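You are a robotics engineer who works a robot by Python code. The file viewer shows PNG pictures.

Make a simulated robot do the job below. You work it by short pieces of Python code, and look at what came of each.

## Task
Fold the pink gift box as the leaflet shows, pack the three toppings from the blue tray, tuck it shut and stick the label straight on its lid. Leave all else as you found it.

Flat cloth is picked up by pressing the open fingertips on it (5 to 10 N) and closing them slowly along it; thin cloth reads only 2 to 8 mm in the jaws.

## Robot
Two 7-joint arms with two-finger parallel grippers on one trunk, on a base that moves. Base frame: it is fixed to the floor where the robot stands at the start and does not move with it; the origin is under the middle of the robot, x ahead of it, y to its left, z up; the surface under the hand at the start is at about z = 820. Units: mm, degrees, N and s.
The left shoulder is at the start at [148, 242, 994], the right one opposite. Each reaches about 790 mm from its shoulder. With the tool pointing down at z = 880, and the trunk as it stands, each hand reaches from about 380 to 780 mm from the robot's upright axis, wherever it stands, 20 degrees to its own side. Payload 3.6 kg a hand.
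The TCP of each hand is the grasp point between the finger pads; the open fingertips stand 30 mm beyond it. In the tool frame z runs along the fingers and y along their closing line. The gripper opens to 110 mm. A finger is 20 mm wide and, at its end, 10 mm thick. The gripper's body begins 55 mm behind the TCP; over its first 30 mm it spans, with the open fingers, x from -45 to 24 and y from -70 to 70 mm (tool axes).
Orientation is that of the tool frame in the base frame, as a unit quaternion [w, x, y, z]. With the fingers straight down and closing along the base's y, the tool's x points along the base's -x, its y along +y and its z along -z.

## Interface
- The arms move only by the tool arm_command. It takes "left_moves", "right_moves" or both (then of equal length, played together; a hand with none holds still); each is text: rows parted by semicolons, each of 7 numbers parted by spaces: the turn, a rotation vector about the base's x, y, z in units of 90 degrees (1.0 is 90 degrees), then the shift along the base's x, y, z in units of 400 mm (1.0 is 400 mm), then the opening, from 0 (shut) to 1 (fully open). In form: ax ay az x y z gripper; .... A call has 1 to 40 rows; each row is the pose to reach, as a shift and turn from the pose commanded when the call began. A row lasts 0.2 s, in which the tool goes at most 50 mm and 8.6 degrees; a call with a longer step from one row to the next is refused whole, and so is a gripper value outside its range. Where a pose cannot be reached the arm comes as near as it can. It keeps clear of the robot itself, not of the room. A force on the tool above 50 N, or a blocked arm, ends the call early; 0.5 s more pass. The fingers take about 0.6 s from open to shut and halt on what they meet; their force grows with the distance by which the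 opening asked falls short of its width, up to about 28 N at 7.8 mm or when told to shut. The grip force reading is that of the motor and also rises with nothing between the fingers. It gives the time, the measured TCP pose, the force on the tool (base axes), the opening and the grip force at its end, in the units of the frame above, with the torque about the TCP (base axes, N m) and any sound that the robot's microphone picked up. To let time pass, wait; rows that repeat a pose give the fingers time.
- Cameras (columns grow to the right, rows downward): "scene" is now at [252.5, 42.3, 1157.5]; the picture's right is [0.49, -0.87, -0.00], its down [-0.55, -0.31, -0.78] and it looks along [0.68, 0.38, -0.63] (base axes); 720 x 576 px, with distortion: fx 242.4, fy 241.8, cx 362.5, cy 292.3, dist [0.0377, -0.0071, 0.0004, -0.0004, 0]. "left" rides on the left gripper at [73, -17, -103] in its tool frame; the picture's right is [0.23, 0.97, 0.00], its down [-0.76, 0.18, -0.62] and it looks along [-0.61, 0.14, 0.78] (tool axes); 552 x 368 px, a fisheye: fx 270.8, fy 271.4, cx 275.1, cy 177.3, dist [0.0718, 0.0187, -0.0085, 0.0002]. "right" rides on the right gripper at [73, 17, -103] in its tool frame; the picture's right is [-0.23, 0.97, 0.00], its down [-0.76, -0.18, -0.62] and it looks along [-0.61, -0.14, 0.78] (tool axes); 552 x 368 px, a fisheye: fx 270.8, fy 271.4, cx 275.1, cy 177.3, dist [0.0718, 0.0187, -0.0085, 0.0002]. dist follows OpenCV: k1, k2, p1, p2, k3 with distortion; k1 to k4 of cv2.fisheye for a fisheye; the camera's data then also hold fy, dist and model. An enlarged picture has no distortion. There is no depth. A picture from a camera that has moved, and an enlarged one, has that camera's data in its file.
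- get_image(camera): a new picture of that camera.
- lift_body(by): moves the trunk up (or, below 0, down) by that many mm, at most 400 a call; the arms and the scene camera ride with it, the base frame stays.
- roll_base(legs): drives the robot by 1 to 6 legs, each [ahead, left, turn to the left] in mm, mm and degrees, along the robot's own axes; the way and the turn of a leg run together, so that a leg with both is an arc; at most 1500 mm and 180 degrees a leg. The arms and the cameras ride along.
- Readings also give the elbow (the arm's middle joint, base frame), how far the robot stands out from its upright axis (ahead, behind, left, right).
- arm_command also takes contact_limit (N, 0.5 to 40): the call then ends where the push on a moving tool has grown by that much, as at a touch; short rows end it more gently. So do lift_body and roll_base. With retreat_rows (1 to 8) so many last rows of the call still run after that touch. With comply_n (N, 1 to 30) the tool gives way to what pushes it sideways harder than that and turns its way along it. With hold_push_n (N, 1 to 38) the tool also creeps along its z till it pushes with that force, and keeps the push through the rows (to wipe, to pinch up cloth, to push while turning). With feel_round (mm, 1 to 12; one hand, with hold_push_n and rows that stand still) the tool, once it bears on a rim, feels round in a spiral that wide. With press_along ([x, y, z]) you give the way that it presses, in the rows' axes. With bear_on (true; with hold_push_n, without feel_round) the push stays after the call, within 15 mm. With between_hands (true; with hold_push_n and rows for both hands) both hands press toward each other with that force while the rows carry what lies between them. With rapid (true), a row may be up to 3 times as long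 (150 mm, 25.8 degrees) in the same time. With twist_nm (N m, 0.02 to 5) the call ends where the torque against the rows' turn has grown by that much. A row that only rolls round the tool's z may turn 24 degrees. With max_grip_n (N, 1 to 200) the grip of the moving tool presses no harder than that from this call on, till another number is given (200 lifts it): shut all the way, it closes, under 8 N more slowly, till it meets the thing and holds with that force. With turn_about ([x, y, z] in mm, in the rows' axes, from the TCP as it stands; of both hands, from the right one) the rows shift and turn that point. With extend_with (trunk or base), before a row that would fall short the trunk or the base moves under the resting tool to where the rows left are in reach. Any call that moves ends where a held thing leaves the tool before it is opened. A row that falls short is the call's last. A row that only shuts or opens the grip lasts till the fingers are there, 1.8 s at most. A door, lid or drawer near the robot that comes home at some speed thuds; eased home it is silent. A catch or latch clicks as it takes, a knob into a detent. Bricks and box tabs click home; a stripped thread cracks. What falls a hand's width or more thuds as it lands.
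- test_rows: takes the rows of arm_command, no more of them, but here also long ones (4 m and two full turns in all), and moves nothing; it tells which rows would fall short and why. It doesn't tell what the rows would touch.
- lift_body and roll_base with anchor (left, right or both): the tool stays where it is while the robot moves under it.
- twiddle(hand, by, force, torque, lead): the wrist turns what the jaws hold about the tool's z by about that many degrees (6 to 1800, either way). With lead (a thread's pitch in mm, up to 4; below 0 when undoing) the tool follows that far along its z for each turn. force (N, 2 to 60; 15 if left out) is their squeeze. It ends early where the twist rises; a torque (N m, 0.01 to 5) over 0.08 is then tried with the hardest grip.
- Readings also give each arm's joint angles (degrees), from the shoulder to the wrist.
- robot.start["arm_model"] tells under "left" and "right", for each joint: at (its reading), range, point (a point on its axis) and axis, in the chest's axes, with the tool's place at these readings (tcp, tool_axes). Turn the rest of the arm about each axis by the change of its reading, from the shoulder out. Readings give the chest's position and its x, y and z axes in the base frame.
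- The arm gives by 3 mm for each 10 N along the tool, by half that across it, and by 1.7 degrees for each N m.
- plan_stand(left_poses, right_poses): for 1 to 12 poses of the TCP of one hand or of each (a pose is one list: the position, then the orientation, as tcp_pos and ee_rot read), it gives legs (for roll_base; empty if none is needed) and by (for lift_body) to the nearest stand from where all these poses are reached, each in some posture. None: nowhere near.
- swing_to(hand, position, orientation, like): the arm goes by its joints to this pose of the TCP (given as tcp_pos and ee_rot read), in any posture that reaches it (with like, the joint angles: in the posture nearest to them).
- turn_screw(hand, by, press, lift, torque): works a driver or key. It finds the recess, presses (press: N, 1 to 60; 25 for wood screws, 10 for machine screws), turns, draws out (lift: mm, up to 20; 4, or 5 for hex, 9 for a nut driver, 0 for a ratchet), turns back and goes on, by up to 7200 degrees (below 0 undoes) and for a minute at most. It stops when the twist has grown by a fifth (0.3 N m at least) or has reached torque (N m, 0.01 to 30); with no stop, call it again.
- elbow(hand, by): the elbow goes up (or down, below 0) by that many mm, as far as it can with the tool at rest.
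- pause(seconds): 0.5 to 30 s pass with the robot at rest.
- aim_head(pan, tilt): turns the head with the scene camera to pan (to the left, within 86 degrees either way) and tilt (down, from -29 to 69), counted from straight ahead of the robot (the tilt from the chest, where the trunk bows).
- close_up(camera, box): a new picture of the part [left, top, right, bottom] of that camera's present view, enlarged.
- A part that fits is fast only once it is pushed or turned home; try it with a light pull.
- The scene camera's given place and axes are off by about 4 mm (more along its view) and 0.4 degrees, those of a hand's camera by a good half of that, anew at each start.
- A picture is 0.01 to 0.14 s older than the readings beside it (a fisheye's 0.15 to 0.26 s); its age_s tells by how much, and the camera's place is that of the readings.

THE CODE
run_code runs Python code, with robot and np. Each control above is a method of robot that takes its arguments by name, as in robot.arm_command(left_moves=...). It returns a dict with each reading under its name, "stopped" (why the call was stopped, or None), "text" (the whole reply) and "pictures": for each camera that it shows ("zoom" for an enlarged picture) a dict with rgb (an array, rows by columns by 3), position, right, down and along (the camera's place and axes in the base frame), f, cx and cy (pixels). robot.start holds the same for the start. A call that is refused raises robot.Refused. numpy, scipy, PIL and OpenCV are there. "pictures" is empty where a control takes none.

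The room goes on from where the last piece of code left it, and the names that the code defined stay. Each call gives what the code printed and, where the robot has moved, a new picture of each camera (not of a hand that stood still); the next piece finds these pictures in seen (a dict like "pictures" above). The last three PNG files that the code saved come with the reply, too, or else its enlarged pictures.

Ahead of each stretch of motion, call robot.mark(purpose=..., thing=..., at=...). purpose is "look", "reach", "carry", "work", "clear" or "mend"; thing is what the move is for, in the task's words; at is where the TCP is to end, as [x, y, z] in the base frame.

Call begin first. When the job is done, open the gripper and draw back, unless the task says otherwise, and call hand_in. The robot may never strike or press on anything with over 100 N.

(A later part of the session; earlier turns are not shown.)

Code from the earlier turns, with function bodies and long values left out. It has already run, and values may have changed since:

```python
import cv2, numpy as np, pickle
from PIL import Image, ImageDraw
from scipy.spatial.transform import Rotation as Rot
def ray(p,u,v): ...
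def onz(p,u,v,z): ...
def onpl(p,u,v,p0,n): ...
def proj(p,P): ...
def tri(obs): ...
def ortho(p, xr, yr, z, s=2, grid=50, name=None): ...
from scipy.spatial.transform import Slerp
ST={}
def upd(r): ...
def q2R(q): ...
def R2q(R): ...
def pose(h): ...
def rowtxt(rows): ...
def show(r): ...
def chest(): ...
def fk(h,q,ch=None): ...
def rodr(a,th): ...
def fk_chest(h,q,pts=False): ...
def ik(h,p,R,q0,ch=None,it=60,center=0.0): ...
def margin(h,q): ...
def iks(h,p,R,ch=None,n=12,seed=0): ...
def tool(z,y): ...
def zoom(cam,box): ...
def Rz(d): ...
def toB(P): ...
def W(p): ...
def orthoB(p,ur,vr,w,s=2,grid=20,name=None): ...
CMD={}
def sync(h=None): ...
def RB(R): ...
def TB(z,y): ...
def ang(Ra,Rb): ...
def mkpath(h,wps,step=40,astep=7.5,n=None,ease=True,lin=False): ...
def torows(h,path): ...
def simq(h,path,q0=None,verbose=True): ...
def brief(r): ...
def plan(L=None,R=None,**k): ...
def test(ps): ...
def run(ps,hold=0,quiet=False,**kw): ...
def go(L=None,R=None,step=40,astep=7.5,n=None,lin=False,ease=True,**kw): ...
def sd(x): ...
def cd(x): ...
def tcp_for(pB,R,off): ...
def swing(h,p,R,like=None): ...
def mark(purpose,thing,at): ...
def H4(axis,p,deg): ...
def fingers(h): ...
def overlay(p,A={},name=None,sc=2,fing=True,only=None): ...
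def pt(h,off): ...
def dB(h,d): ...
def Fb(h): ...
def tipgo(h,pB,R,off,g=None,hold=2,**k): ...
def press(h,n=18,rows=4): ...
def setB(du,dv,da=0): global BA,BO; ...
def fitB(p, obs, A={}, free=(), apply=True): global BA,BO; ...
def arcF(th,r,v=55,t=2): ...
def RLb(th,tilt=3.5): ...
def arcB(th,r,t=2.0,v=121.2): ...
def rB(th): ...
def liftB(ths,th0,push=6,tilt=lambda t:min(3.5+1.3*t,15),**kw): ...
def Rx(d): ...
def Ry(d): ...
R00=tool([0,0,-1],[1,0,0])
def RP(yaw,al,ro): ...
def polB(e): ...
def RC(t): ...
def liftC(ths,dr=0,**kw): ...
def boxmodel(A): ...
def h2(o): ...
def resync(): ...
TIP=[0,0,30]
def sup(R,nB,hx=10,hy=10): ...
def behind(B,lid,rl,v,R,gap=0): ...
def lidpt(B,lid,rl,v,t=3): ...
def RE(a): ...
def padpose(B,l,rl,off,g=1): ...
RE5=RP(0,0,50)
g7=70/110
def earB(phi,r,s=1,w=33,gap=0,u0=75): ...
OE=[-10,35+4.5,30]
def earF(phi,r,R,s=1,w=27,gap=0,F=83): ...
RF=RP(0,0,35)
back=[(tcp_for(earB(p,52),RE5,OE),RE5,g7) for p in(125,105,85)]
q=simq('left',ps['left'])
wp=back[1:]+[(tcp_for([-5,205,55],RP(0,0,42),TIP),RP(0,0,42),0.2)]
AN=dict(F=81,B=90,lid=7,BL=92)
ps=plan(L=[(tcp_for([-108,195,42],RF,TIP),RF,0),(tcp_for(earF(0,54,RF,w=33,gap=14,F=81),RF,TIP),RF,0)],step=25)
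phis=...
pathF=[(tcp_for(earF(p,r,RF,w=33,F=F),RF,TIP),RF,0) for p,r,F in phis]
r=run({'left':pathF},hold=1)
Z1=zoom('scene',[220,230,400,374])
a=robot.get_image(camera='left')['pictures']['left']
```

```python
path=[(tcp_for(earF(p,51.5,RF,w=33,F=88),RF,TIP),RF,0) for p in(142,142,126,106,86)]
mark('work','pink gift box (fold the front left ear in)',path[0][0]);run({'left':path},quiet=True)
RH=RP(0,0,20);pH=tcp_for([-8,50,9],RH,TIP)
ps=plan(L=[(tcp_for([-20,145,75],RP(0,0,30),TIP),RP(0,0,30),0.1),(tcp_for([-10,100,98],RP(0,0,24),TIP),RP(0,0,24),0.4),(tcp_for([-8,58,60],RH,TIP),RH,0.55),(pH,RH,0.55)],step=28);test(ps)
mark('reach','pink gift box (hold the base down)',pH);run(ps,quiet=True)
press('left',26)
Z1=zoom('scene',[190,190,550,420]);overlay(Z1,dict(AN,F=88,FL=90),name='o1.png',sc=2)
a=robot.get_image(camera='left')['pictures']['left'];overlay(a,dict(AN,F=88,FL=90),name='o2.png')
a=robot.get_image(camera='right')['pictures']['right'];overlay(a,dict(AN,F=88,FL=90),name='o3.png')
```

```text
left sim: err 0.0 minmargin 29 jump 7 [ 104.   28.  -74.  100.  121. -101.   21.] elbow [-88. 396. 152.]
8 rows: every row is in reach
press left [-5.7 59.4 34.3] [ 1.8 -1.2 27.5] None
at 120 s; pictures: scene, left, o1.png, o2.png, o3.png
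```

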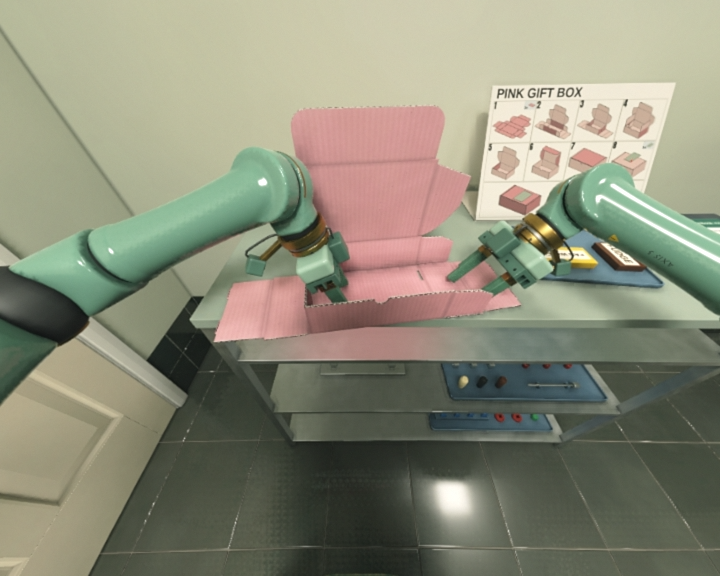

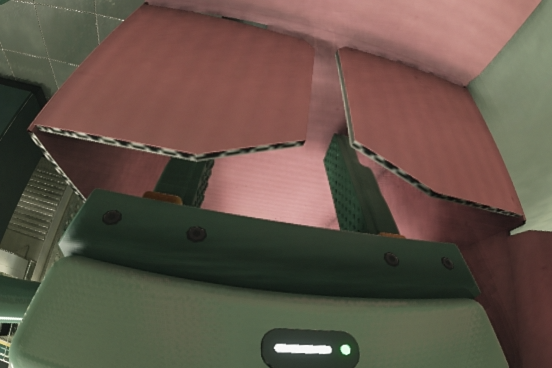

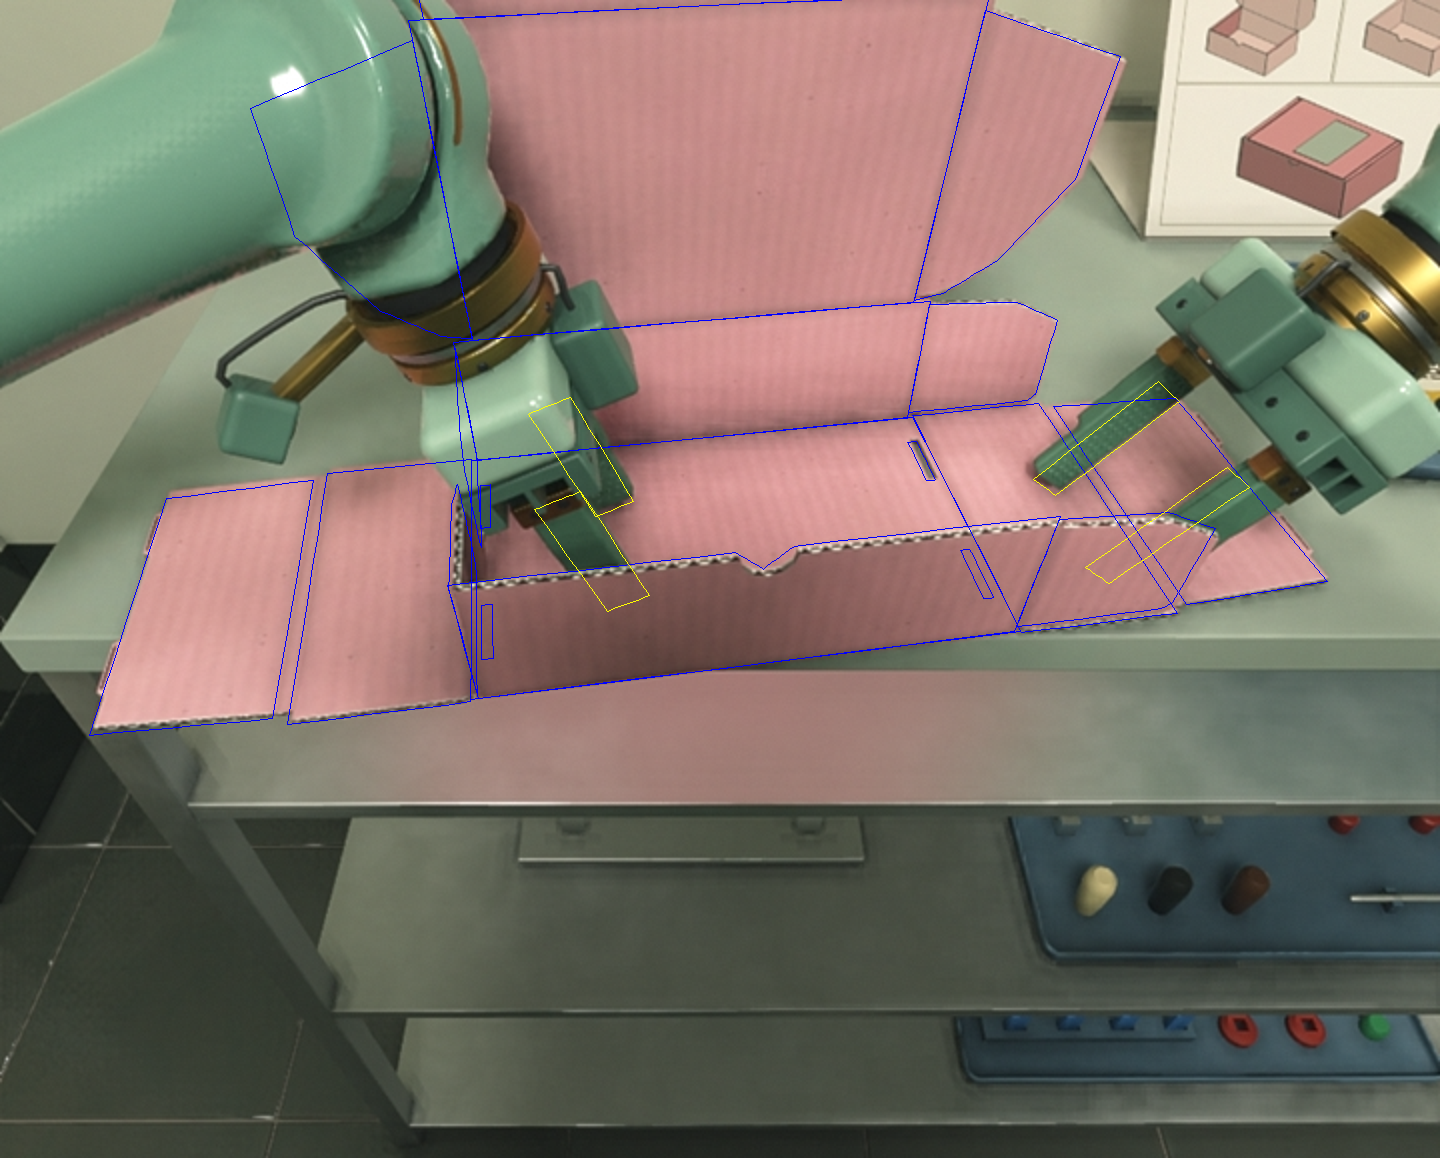

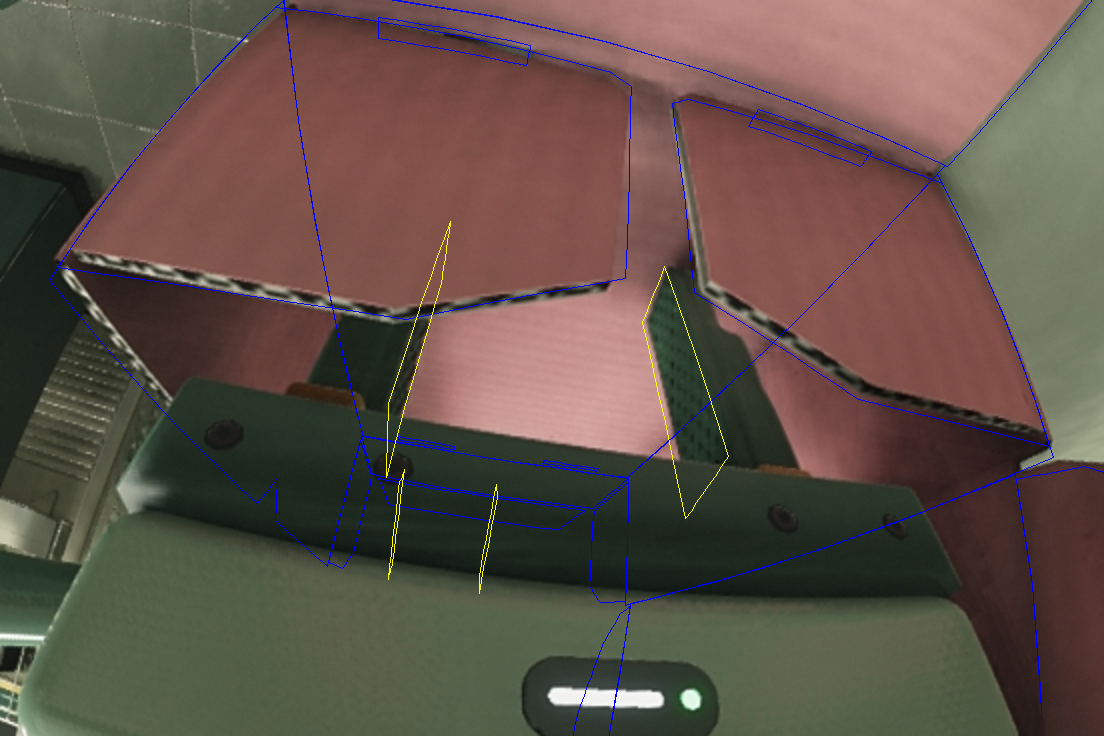

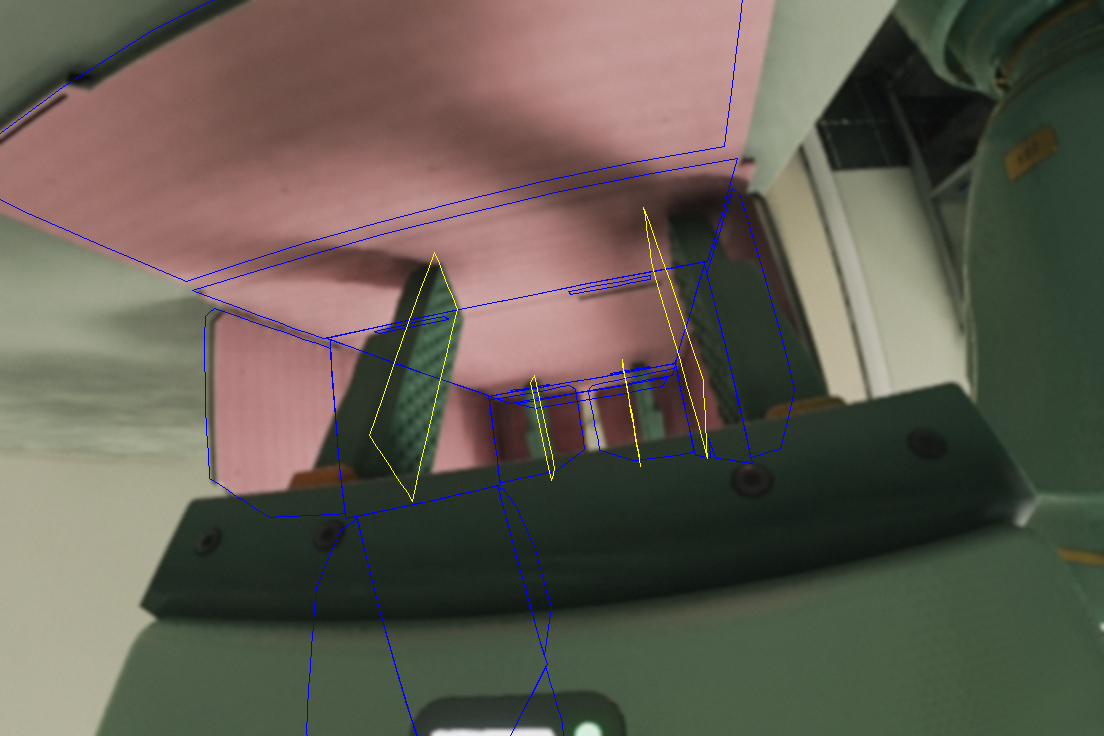

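```python
AN=dict(F=87.5,B=90,lid=7,BL=92,FL=92)
MIR=np.diag([1.,-1,1])
def RPr(yaw,al,ro):
    R=Rz(yaw)@Ry(al)@Rx(-ro)@R00; return RB(MIR@R@MIR)
RE5r=RPr(0,0,50);OEr=[-10,-39.5,30]
pe=tcp_for(earB(0,54,s=-1,gap=12),RE5r,OEr)
ps=plan(R=[(tcp_for([35,-195,42],RPr(0,0,44),OEr),RPr(0,0,44),g7),(tcp_for([92,-200,42],RPr(0,0,48),OEr),RPr(0,0,48),g7),(pe,RE5r,g7)],step=25)
phis=[(0,54),(12,54),(26,54),(41,54),(56,53),(71,53),(86,52),(100,52),(113,51),(125,51),(134,51),(140,51)]
path=[(tcp_for(earB(p,r,s=-1),RE5r,OEr),RE5r,g7) for p,r in phis]
test({'right':ps['right']+path})
mark('reach','pink gift box (back right ear)',pe);run(ps,quiet=True)
mark('work','pink gift box (fold the back right ear in)',path[-1][0]);r=run({'right':path},hold=2)
Z1=zoom('scene',[350,200,510,328]);overlay(Z1,dict(AN,BR=138),name='o1.png',sc=1)
a=robot.get_image(camera='right')['pictures']['right'];overlay(a,dict(AN,BR=138),name='o2.png')
```

```text
right sim: err 0.0 minmargin 12 jump 14 [  79.   35.  -43.   87.  138. -105.  -22.] elbow [-254. -353.   62.]
18 rows: every row is in reach
t 124.9 stopped: None
  left B [-6.  61.1 33.7] cmdB [-5.7 59.4 34.3] rotErr 0.8 F [-0.2  5.4 25.4] T [171.  68. 140.] op 60.2 gf 0.1 q [99, 27, -69, 100, 119, -106, 23]
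  right B [  -1.8 -112.1   30.2] cmdB [  -2.2 -109.    44.6] rotErr 1.5 F [ -5.2 -11.2   7.3] T [ -32. -200. -330.] op 68.5 gf 0.1 q [89, 42, -62, 88, 141, -90, -31]
  >> right joints allow a turn about the tool's z of: [230.0, -190.0]
at 125 s; pictures: scene, right, o1.png, o2.png
```

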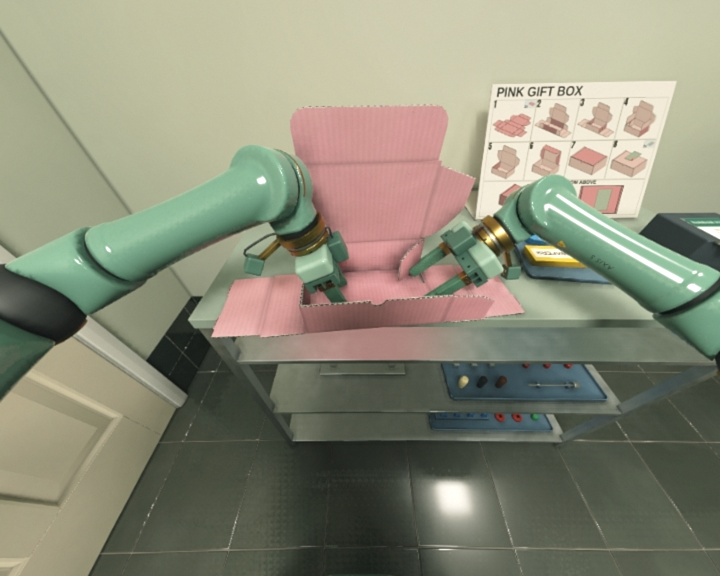

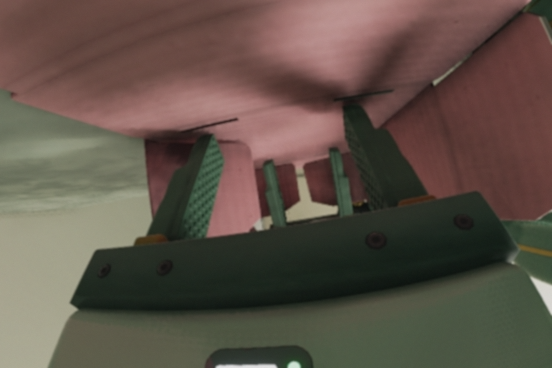

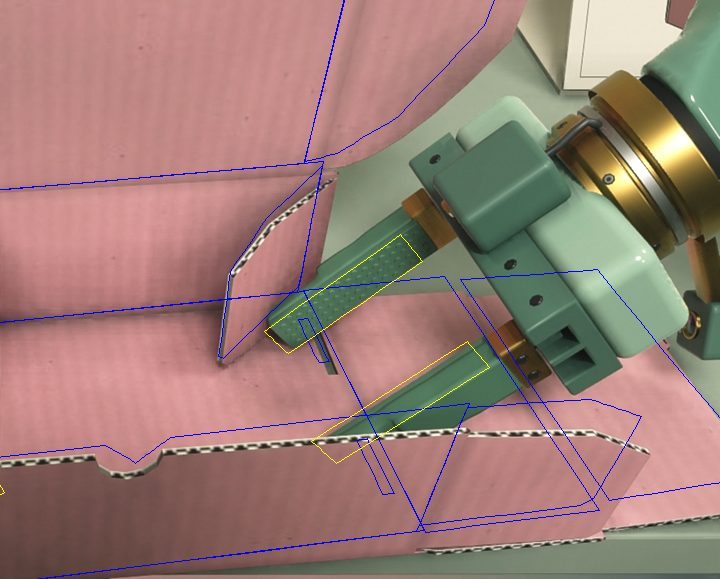

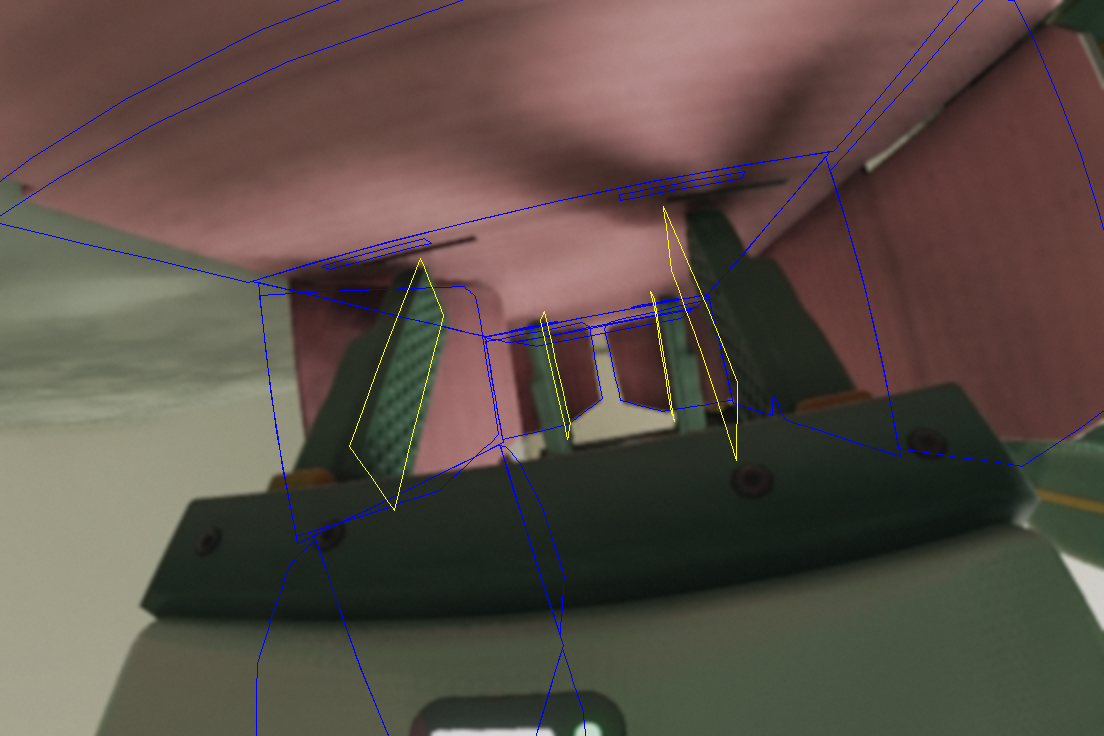

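```python
mark('mend','pink gift box (back right ear)',CMD['right'][0])
go(R=[(dB('right',[0,-2,17]),None,None)],n=2,hold=1,quiet=True)
print(toB(pose('right')[0]),Fb('right'),Fb('left'))
CMD['right']=(pose('right')[0],CMD['right'][1],CMD['right'][2])
Z1=zoom('scene',[190,90,550,378]);Image.fromarray(Z1['rgb']).resize((1440,1158),Image.BICUBIC).save('o1.png')
```

```text
[  -1.3 -109.7   45.7] [-1.  -0.4 -0.6] [-2.1  4.7 25.8]
at 126 s; pictures: scene, right, o1.png
```

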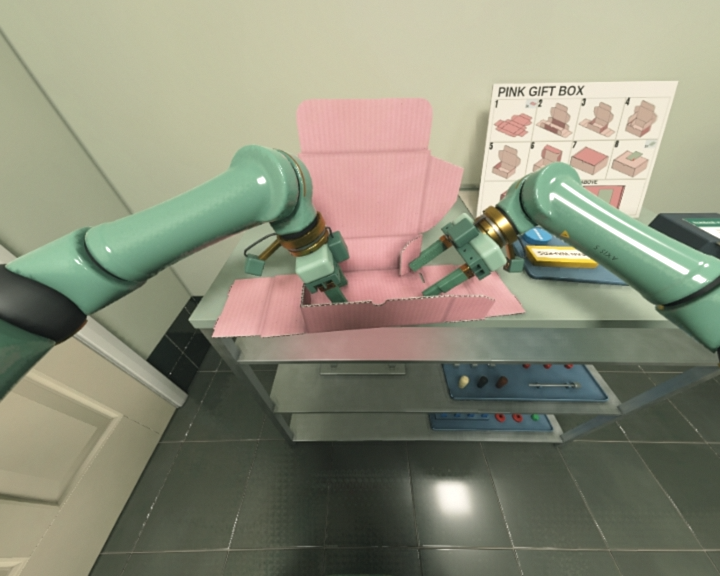

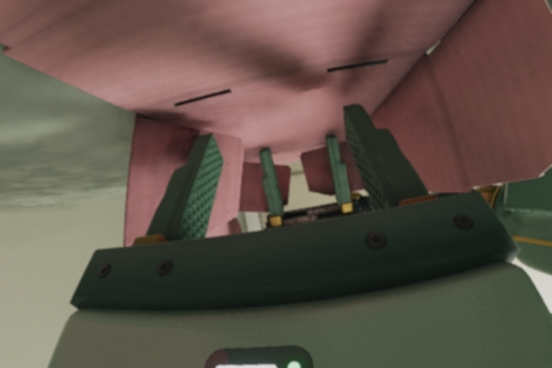

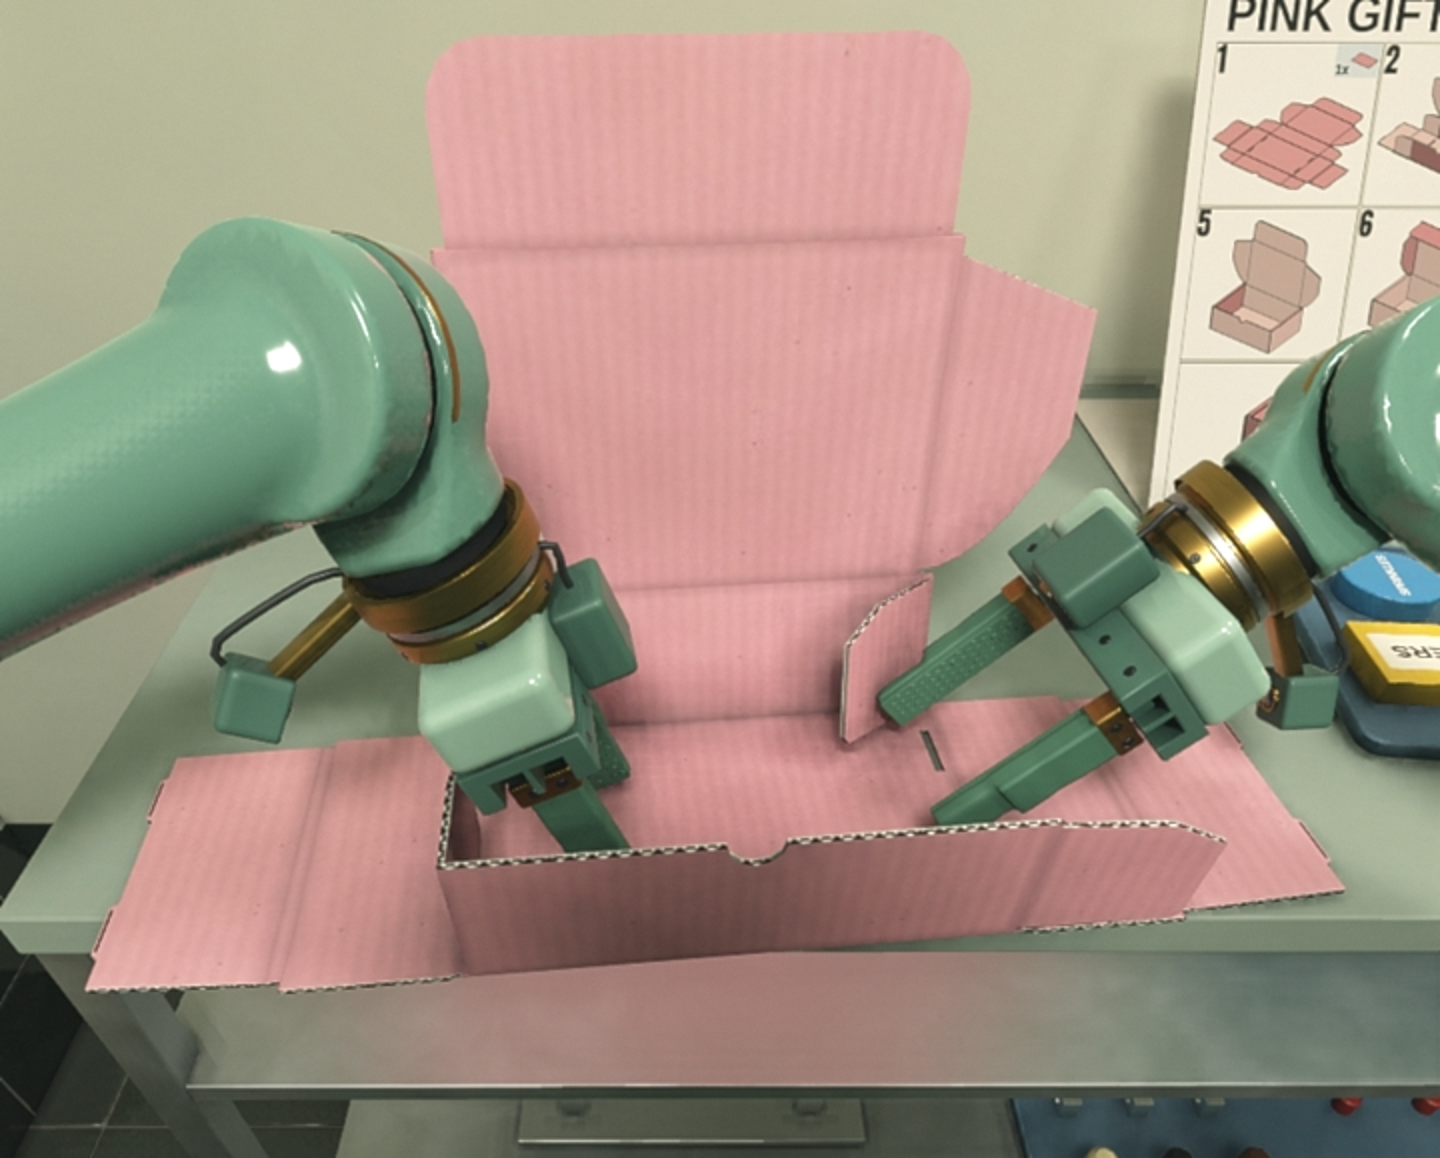

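```python
obs=h2([('IL',1,86,990),('IL',2,177,758),('SL',2,337,741),('IR',1,1345,888),('SR',1,1186,915),('slotR1',1,918,731),('SR',2,1057,696),
('B',1,931,572),('lid',1,965,234),('lid',2,430,251),('WR',4,1097,308),('F',5,443,864),('F',1,1062,819),('FR',3,1226,841),('BR',3,847,645),('BR',2,843,738)])
x=fitB(Z1,obs,dict(F=86,B=82,lid=5,BR=135,FR=0),free=('F','B','lid','BR','FR'))
AN.update(F=x[3],B=x[4],lid=x[5],BR=x[6],FR=x[7])
overlay(Z1,AN,name='o1.png',sc=2)
print(pt('right',OEr),pt('left',TIP))
```

```text
shift [-1.  -0.5 -3.1] {'F': np.float64(85.4), 'B': np.float64(75.5), 'lid': np.float64(7.8), 'BR': np.float64(139.2), 'FR': np.float64(-1.9)} res [ 0. -0.  1.  1. -0. -0.  0.  0. -0. -0.  1. -1. -0. -1.  2. -1. -0.  1.  0.  1. -0. -0. -4. -0.  1. -1.  2. -1.  0.  0. -0. -0.]
BO [545.7 332.2 820. ] BA -2.56
[ 43.1 -77.7  32.9] [-7.5 50.9  5.6]
at 126 s; pictures: o1.png
```

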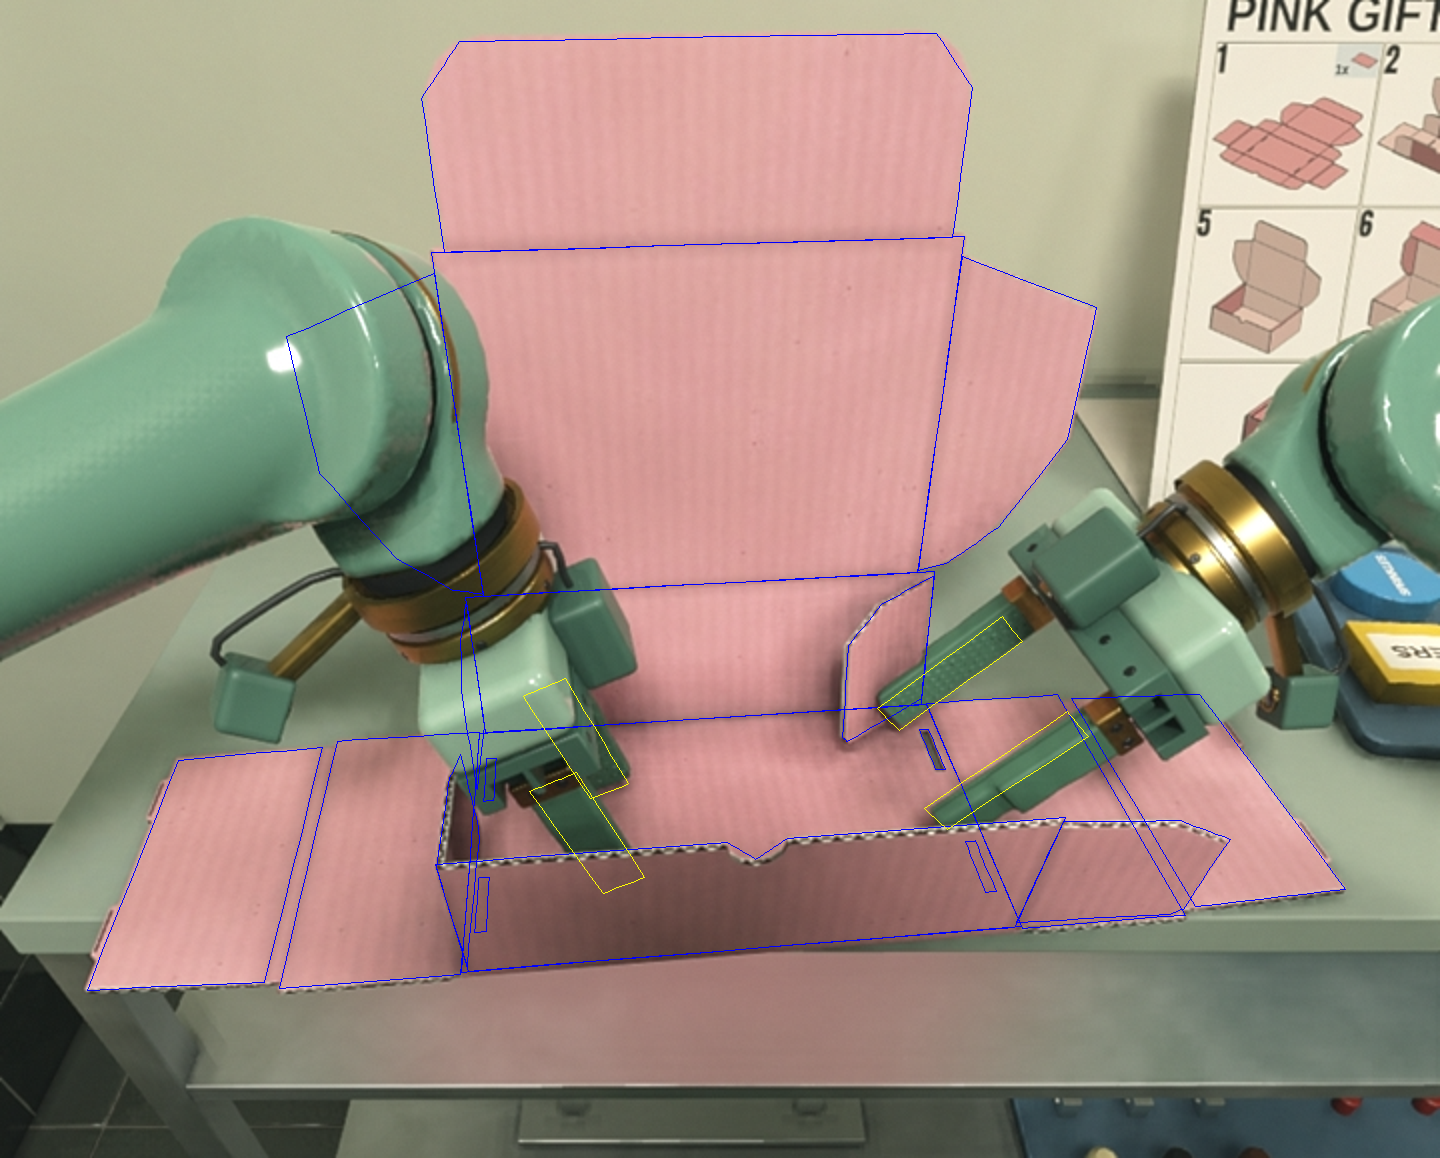

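```python
RE5r=RPr(0,0,50)
path=[(tcp_for(earB(p,r,s=-1,w=w,u0=u0),RE5r,OEr),RE5r,g7) for p,r,w,u0 in[(138,52,28,76),(136,53,23,73),(122,53,22,73),(104,53,22,73),(86,53,22,73)]]
mark('work','pink gift box (back right ear and back wall)',path[-1][0]);run({'right':path},quiet=True)
RFr=RPr(0,0,35)
ps=plan(R=[(tcp_for([0,-195,45],RPr(0,0,46),TIP),RPr(0,0,46),0.3),(tcp_for([-60,-215,50],RPr(0,0,40),TIP),RPr(0,0,40),0),(tcp_for([-108,-198,42],RFr,TIP),RFr,0),(tcp_for(earF(0,54,RFr,s=-1,w=33,gap=15,F=85),RFr,TIP),RFr,0)],step=30)
phis=[(0,54,85),(12,54,86),(26,54,88),(41,54,88),(56,53,88),(71,53,88),(86,52,88),(100,52,88),(113,51,88),(125,51,88),(134,51,88),(141,51,88)]
pathF=[(tcp_for(earF(p,r,RFr,s=-1,w=33,F=F),RFr,TIP),RFr,0) for p,r,F in phis]
test({'right':ps['right']+pathF})
mark('reach','pink gift box (front right ear)',ps['right'][-1][0]);run(ps)
Z1=zoom('scene',[190,90,550,378]);overlay(Z1,dict(AN,B=90,BR=92),name='o1.png',sc=2)
```

```text
right sim: err 0.0 minmargin 14 jump 10 [ 94.  43. -61. 102. 134. -99.  -9.] elbow [-235. -397.  123.]
20 rows: every row is in reach
t 129.4 stopped: None
  left B [-8.1 61.3 33.7] cmdB [-7.9 59.5 34.3] rotErr 0.8 F [-1.4  5.3 26.4] T [ 86.  84. 230.] op 60.2 gf 0.0 q [99, 27, -69, 100, 119, -106, 23]
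  right B [-105.2 -186.8   57.6] cmdB [-105.2 -185.7   57.6] rotErr 1.5 F [0.3 0.  1.4] T [ -1.  20. -10.] op 0.0 gf 21.8 q [93, 64, -62, 116, 142, -96, -16]
  >> right joints allow a turn about the tool's z of: [200.0, -200.0]
at 129 s; pictures: scene, right, o1.png
```

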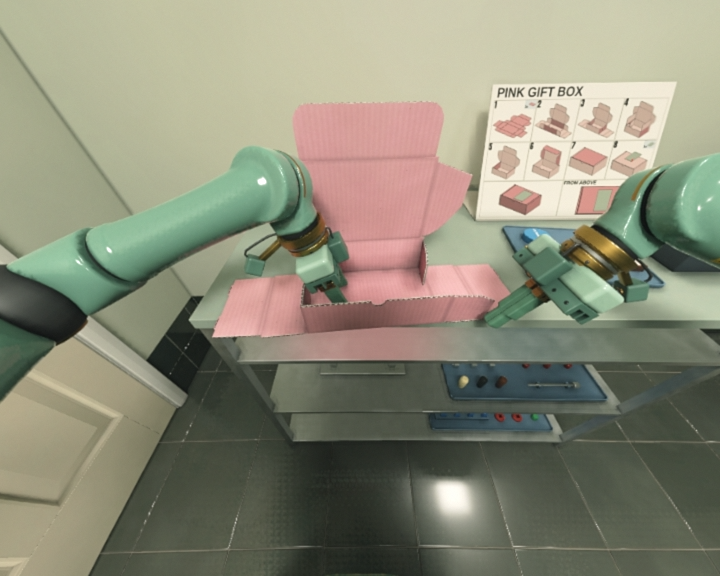

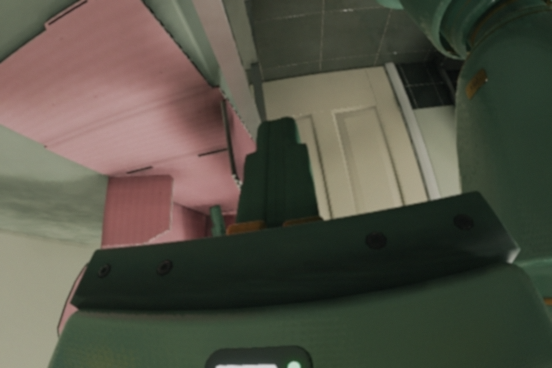

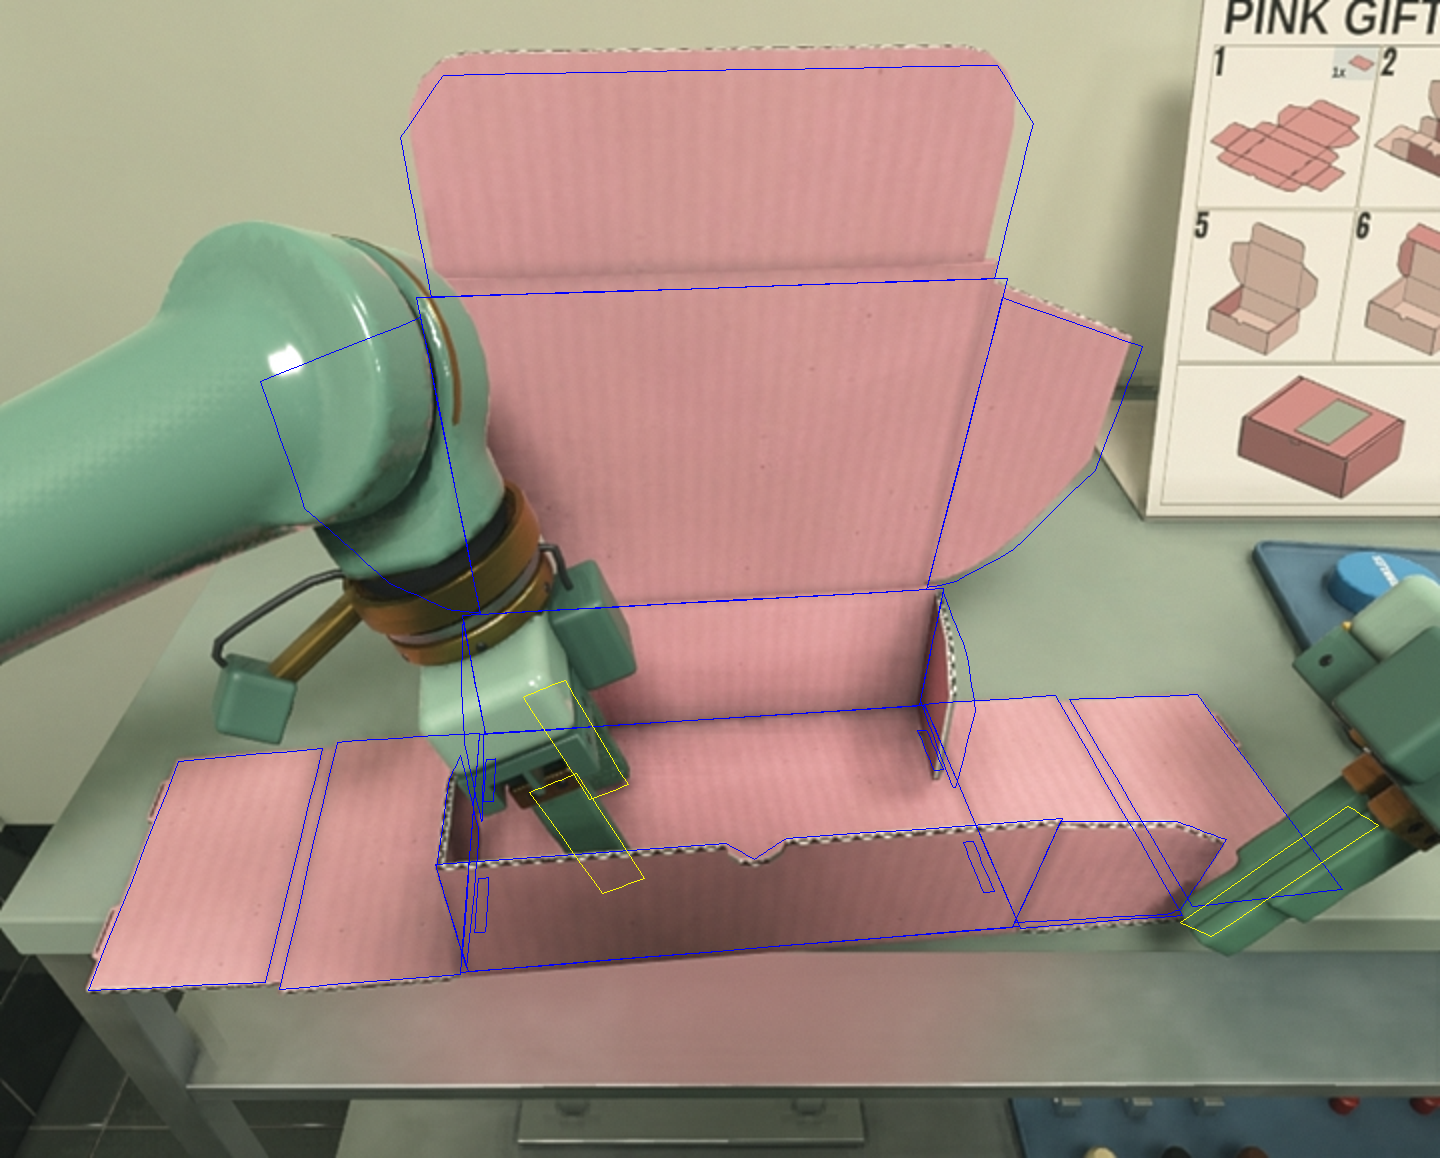

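```python
def fsync(h): CMD[h]=(pose(h)[0],pose(h)[1].as_matrix(),CMD[h][2])
fsync('right')
mark('work','pink gift box (fold the front right ear in)',pathF[-1][0]);r=run({'right':pathF},hold=1)
Z1=zoom('scene',[350,210,510,338]);overlay(Z1,dict(AN,B=88,F=89,BR=100,FR=138),name='o1.png',sc=1)
```

```text
t 132.2 stopped: None
  left B [-8.1 61.3 33.7] cmdB [-7.9 59.5 34.3] rotErr 0.8 F [-2.7  5.  26.6] T [106.  95. 180.] op 60.2 gf 0.0 q [99, 27, -69, 100, 119, -106, 23]
  right B [-33.2 -98.5  57.6] cmdB [ -32.4 -101.6   57.6] rotErr 0.2 F [ 0.  -0.6 -0.5] T [-10.  10.  10.] op 0.0 gf 21.6 q [97, 44, -65, 102, 134, -96, -11]
  >> right joints allow a turn about the tool's z of: [220.0, -200.0]
at 132 s; pictures: scene, right, o1.png
```

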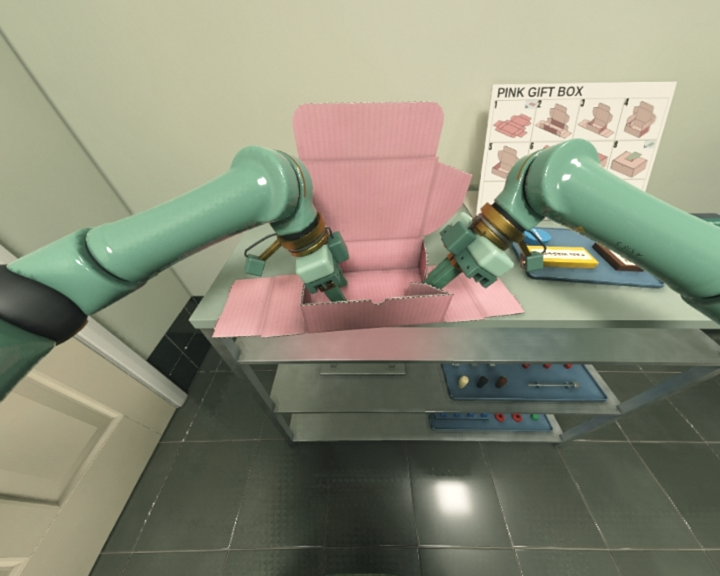

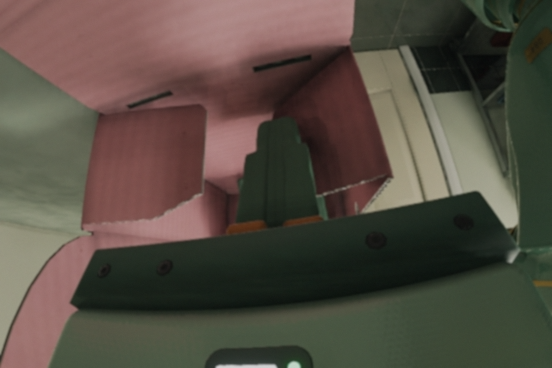

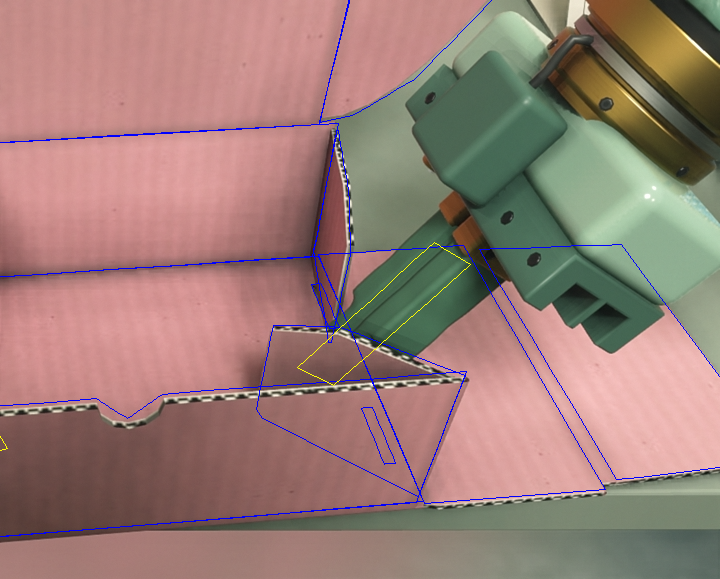

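```python
path=[(tcp_for(earF(p,51.5,RFr,s=-1,w=33,F=88),RFr,TIP)+RB(np.array([0,-2.5,0])),RFr,0) for p in(126,106,86)]
mark('clear','pink gift box (front right ear)',path[-1][0]);run({'right':path},quiet=True)
R0d=tool([0,0,-1],[0,1,0])
def RS(s,yaw,al,ro):
    R=Rz(yaw)@Rx(al)@Ry(-ro)@R0d
    return RB(R if s<0 else MIR@R@MIR)
OAr=[-10,-55,30];OBr=[10,-55,30]
R_=RS(-1,7,3.5,0)
p1=tcp_for([9,-273,8],R_,OAr)
ps=plan(R=[(tcp_for([-20,-175,55],RPr(25,0,22),TIP),Slerp([0,1],Rot.from_matrix([RFr,R_]))(0.35).as_matrix(),0.3),(p1+[0,0,35],R_,1),(p1,R_,1)],step=30);test(ps)
mark('reach','pink gift box (right side flap)',p1-[0,0,8]);run(ps,quiet=True)
r=go(R=[(p1-[0,0,13],None,None)],step=2,ease=False,contact_limit=2.5)
print(pt('right',OAr),pt('right',OBr))
AN.update(B=88,F=88,BR=100,FR=92)
Z1=zoom('scene',[190,170,570,400]);overlay(Z1,AN,name='o1.png',sc=2)
a=robot.get_image(camera='right')['pictures']['right'];overlay(a,AN,name='o2.png')
```

```text
right sim: err 0.0 minmargin 24 jump 8 [ 117.   45.  -90.   93.  135. -113.   73.] elbow [-237. -405.  206.]
14 rows: every row is in reach
t 137.9 stopped: stopped in row 6 (right hand): the force on the tool changed by as much as was asked; the commanded pose now lies on the row's line, as far along as the tool got
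  left B [-8.  61.2 33.7] cmdB [-7.9 59.5 34.3] rotErr 0.7 F [-1.5  4.5 25.9] T [ 79.  34. 170.] op 60.2 gf 0.1 q [99, 27, -69, 99, 119, -106, 23]
  right B [  -7.6 -220.1   33.6] cmdB [  -7.6 -220.1   33.6] rotErr 0.0 F [-0.9 -0.6  0.2] T [-50.  -2.   0.] op 109.9 gf 0.0 q [118, 45, -93, 94, 133, -109, 71]
  >> right joints allow a turn about the tool's z of: [130.0, -280.0]
  >> stopped in row 6 (right hand): the force on the tool changed by as much as was asked; the commanded pose now lies on the row's line, as far along as the tool got
[   9.  -271.4    0.2] [ -10.8 -273.9    0.1]
at 138 s; pictures: scene, right, o1.png, o2.png
```

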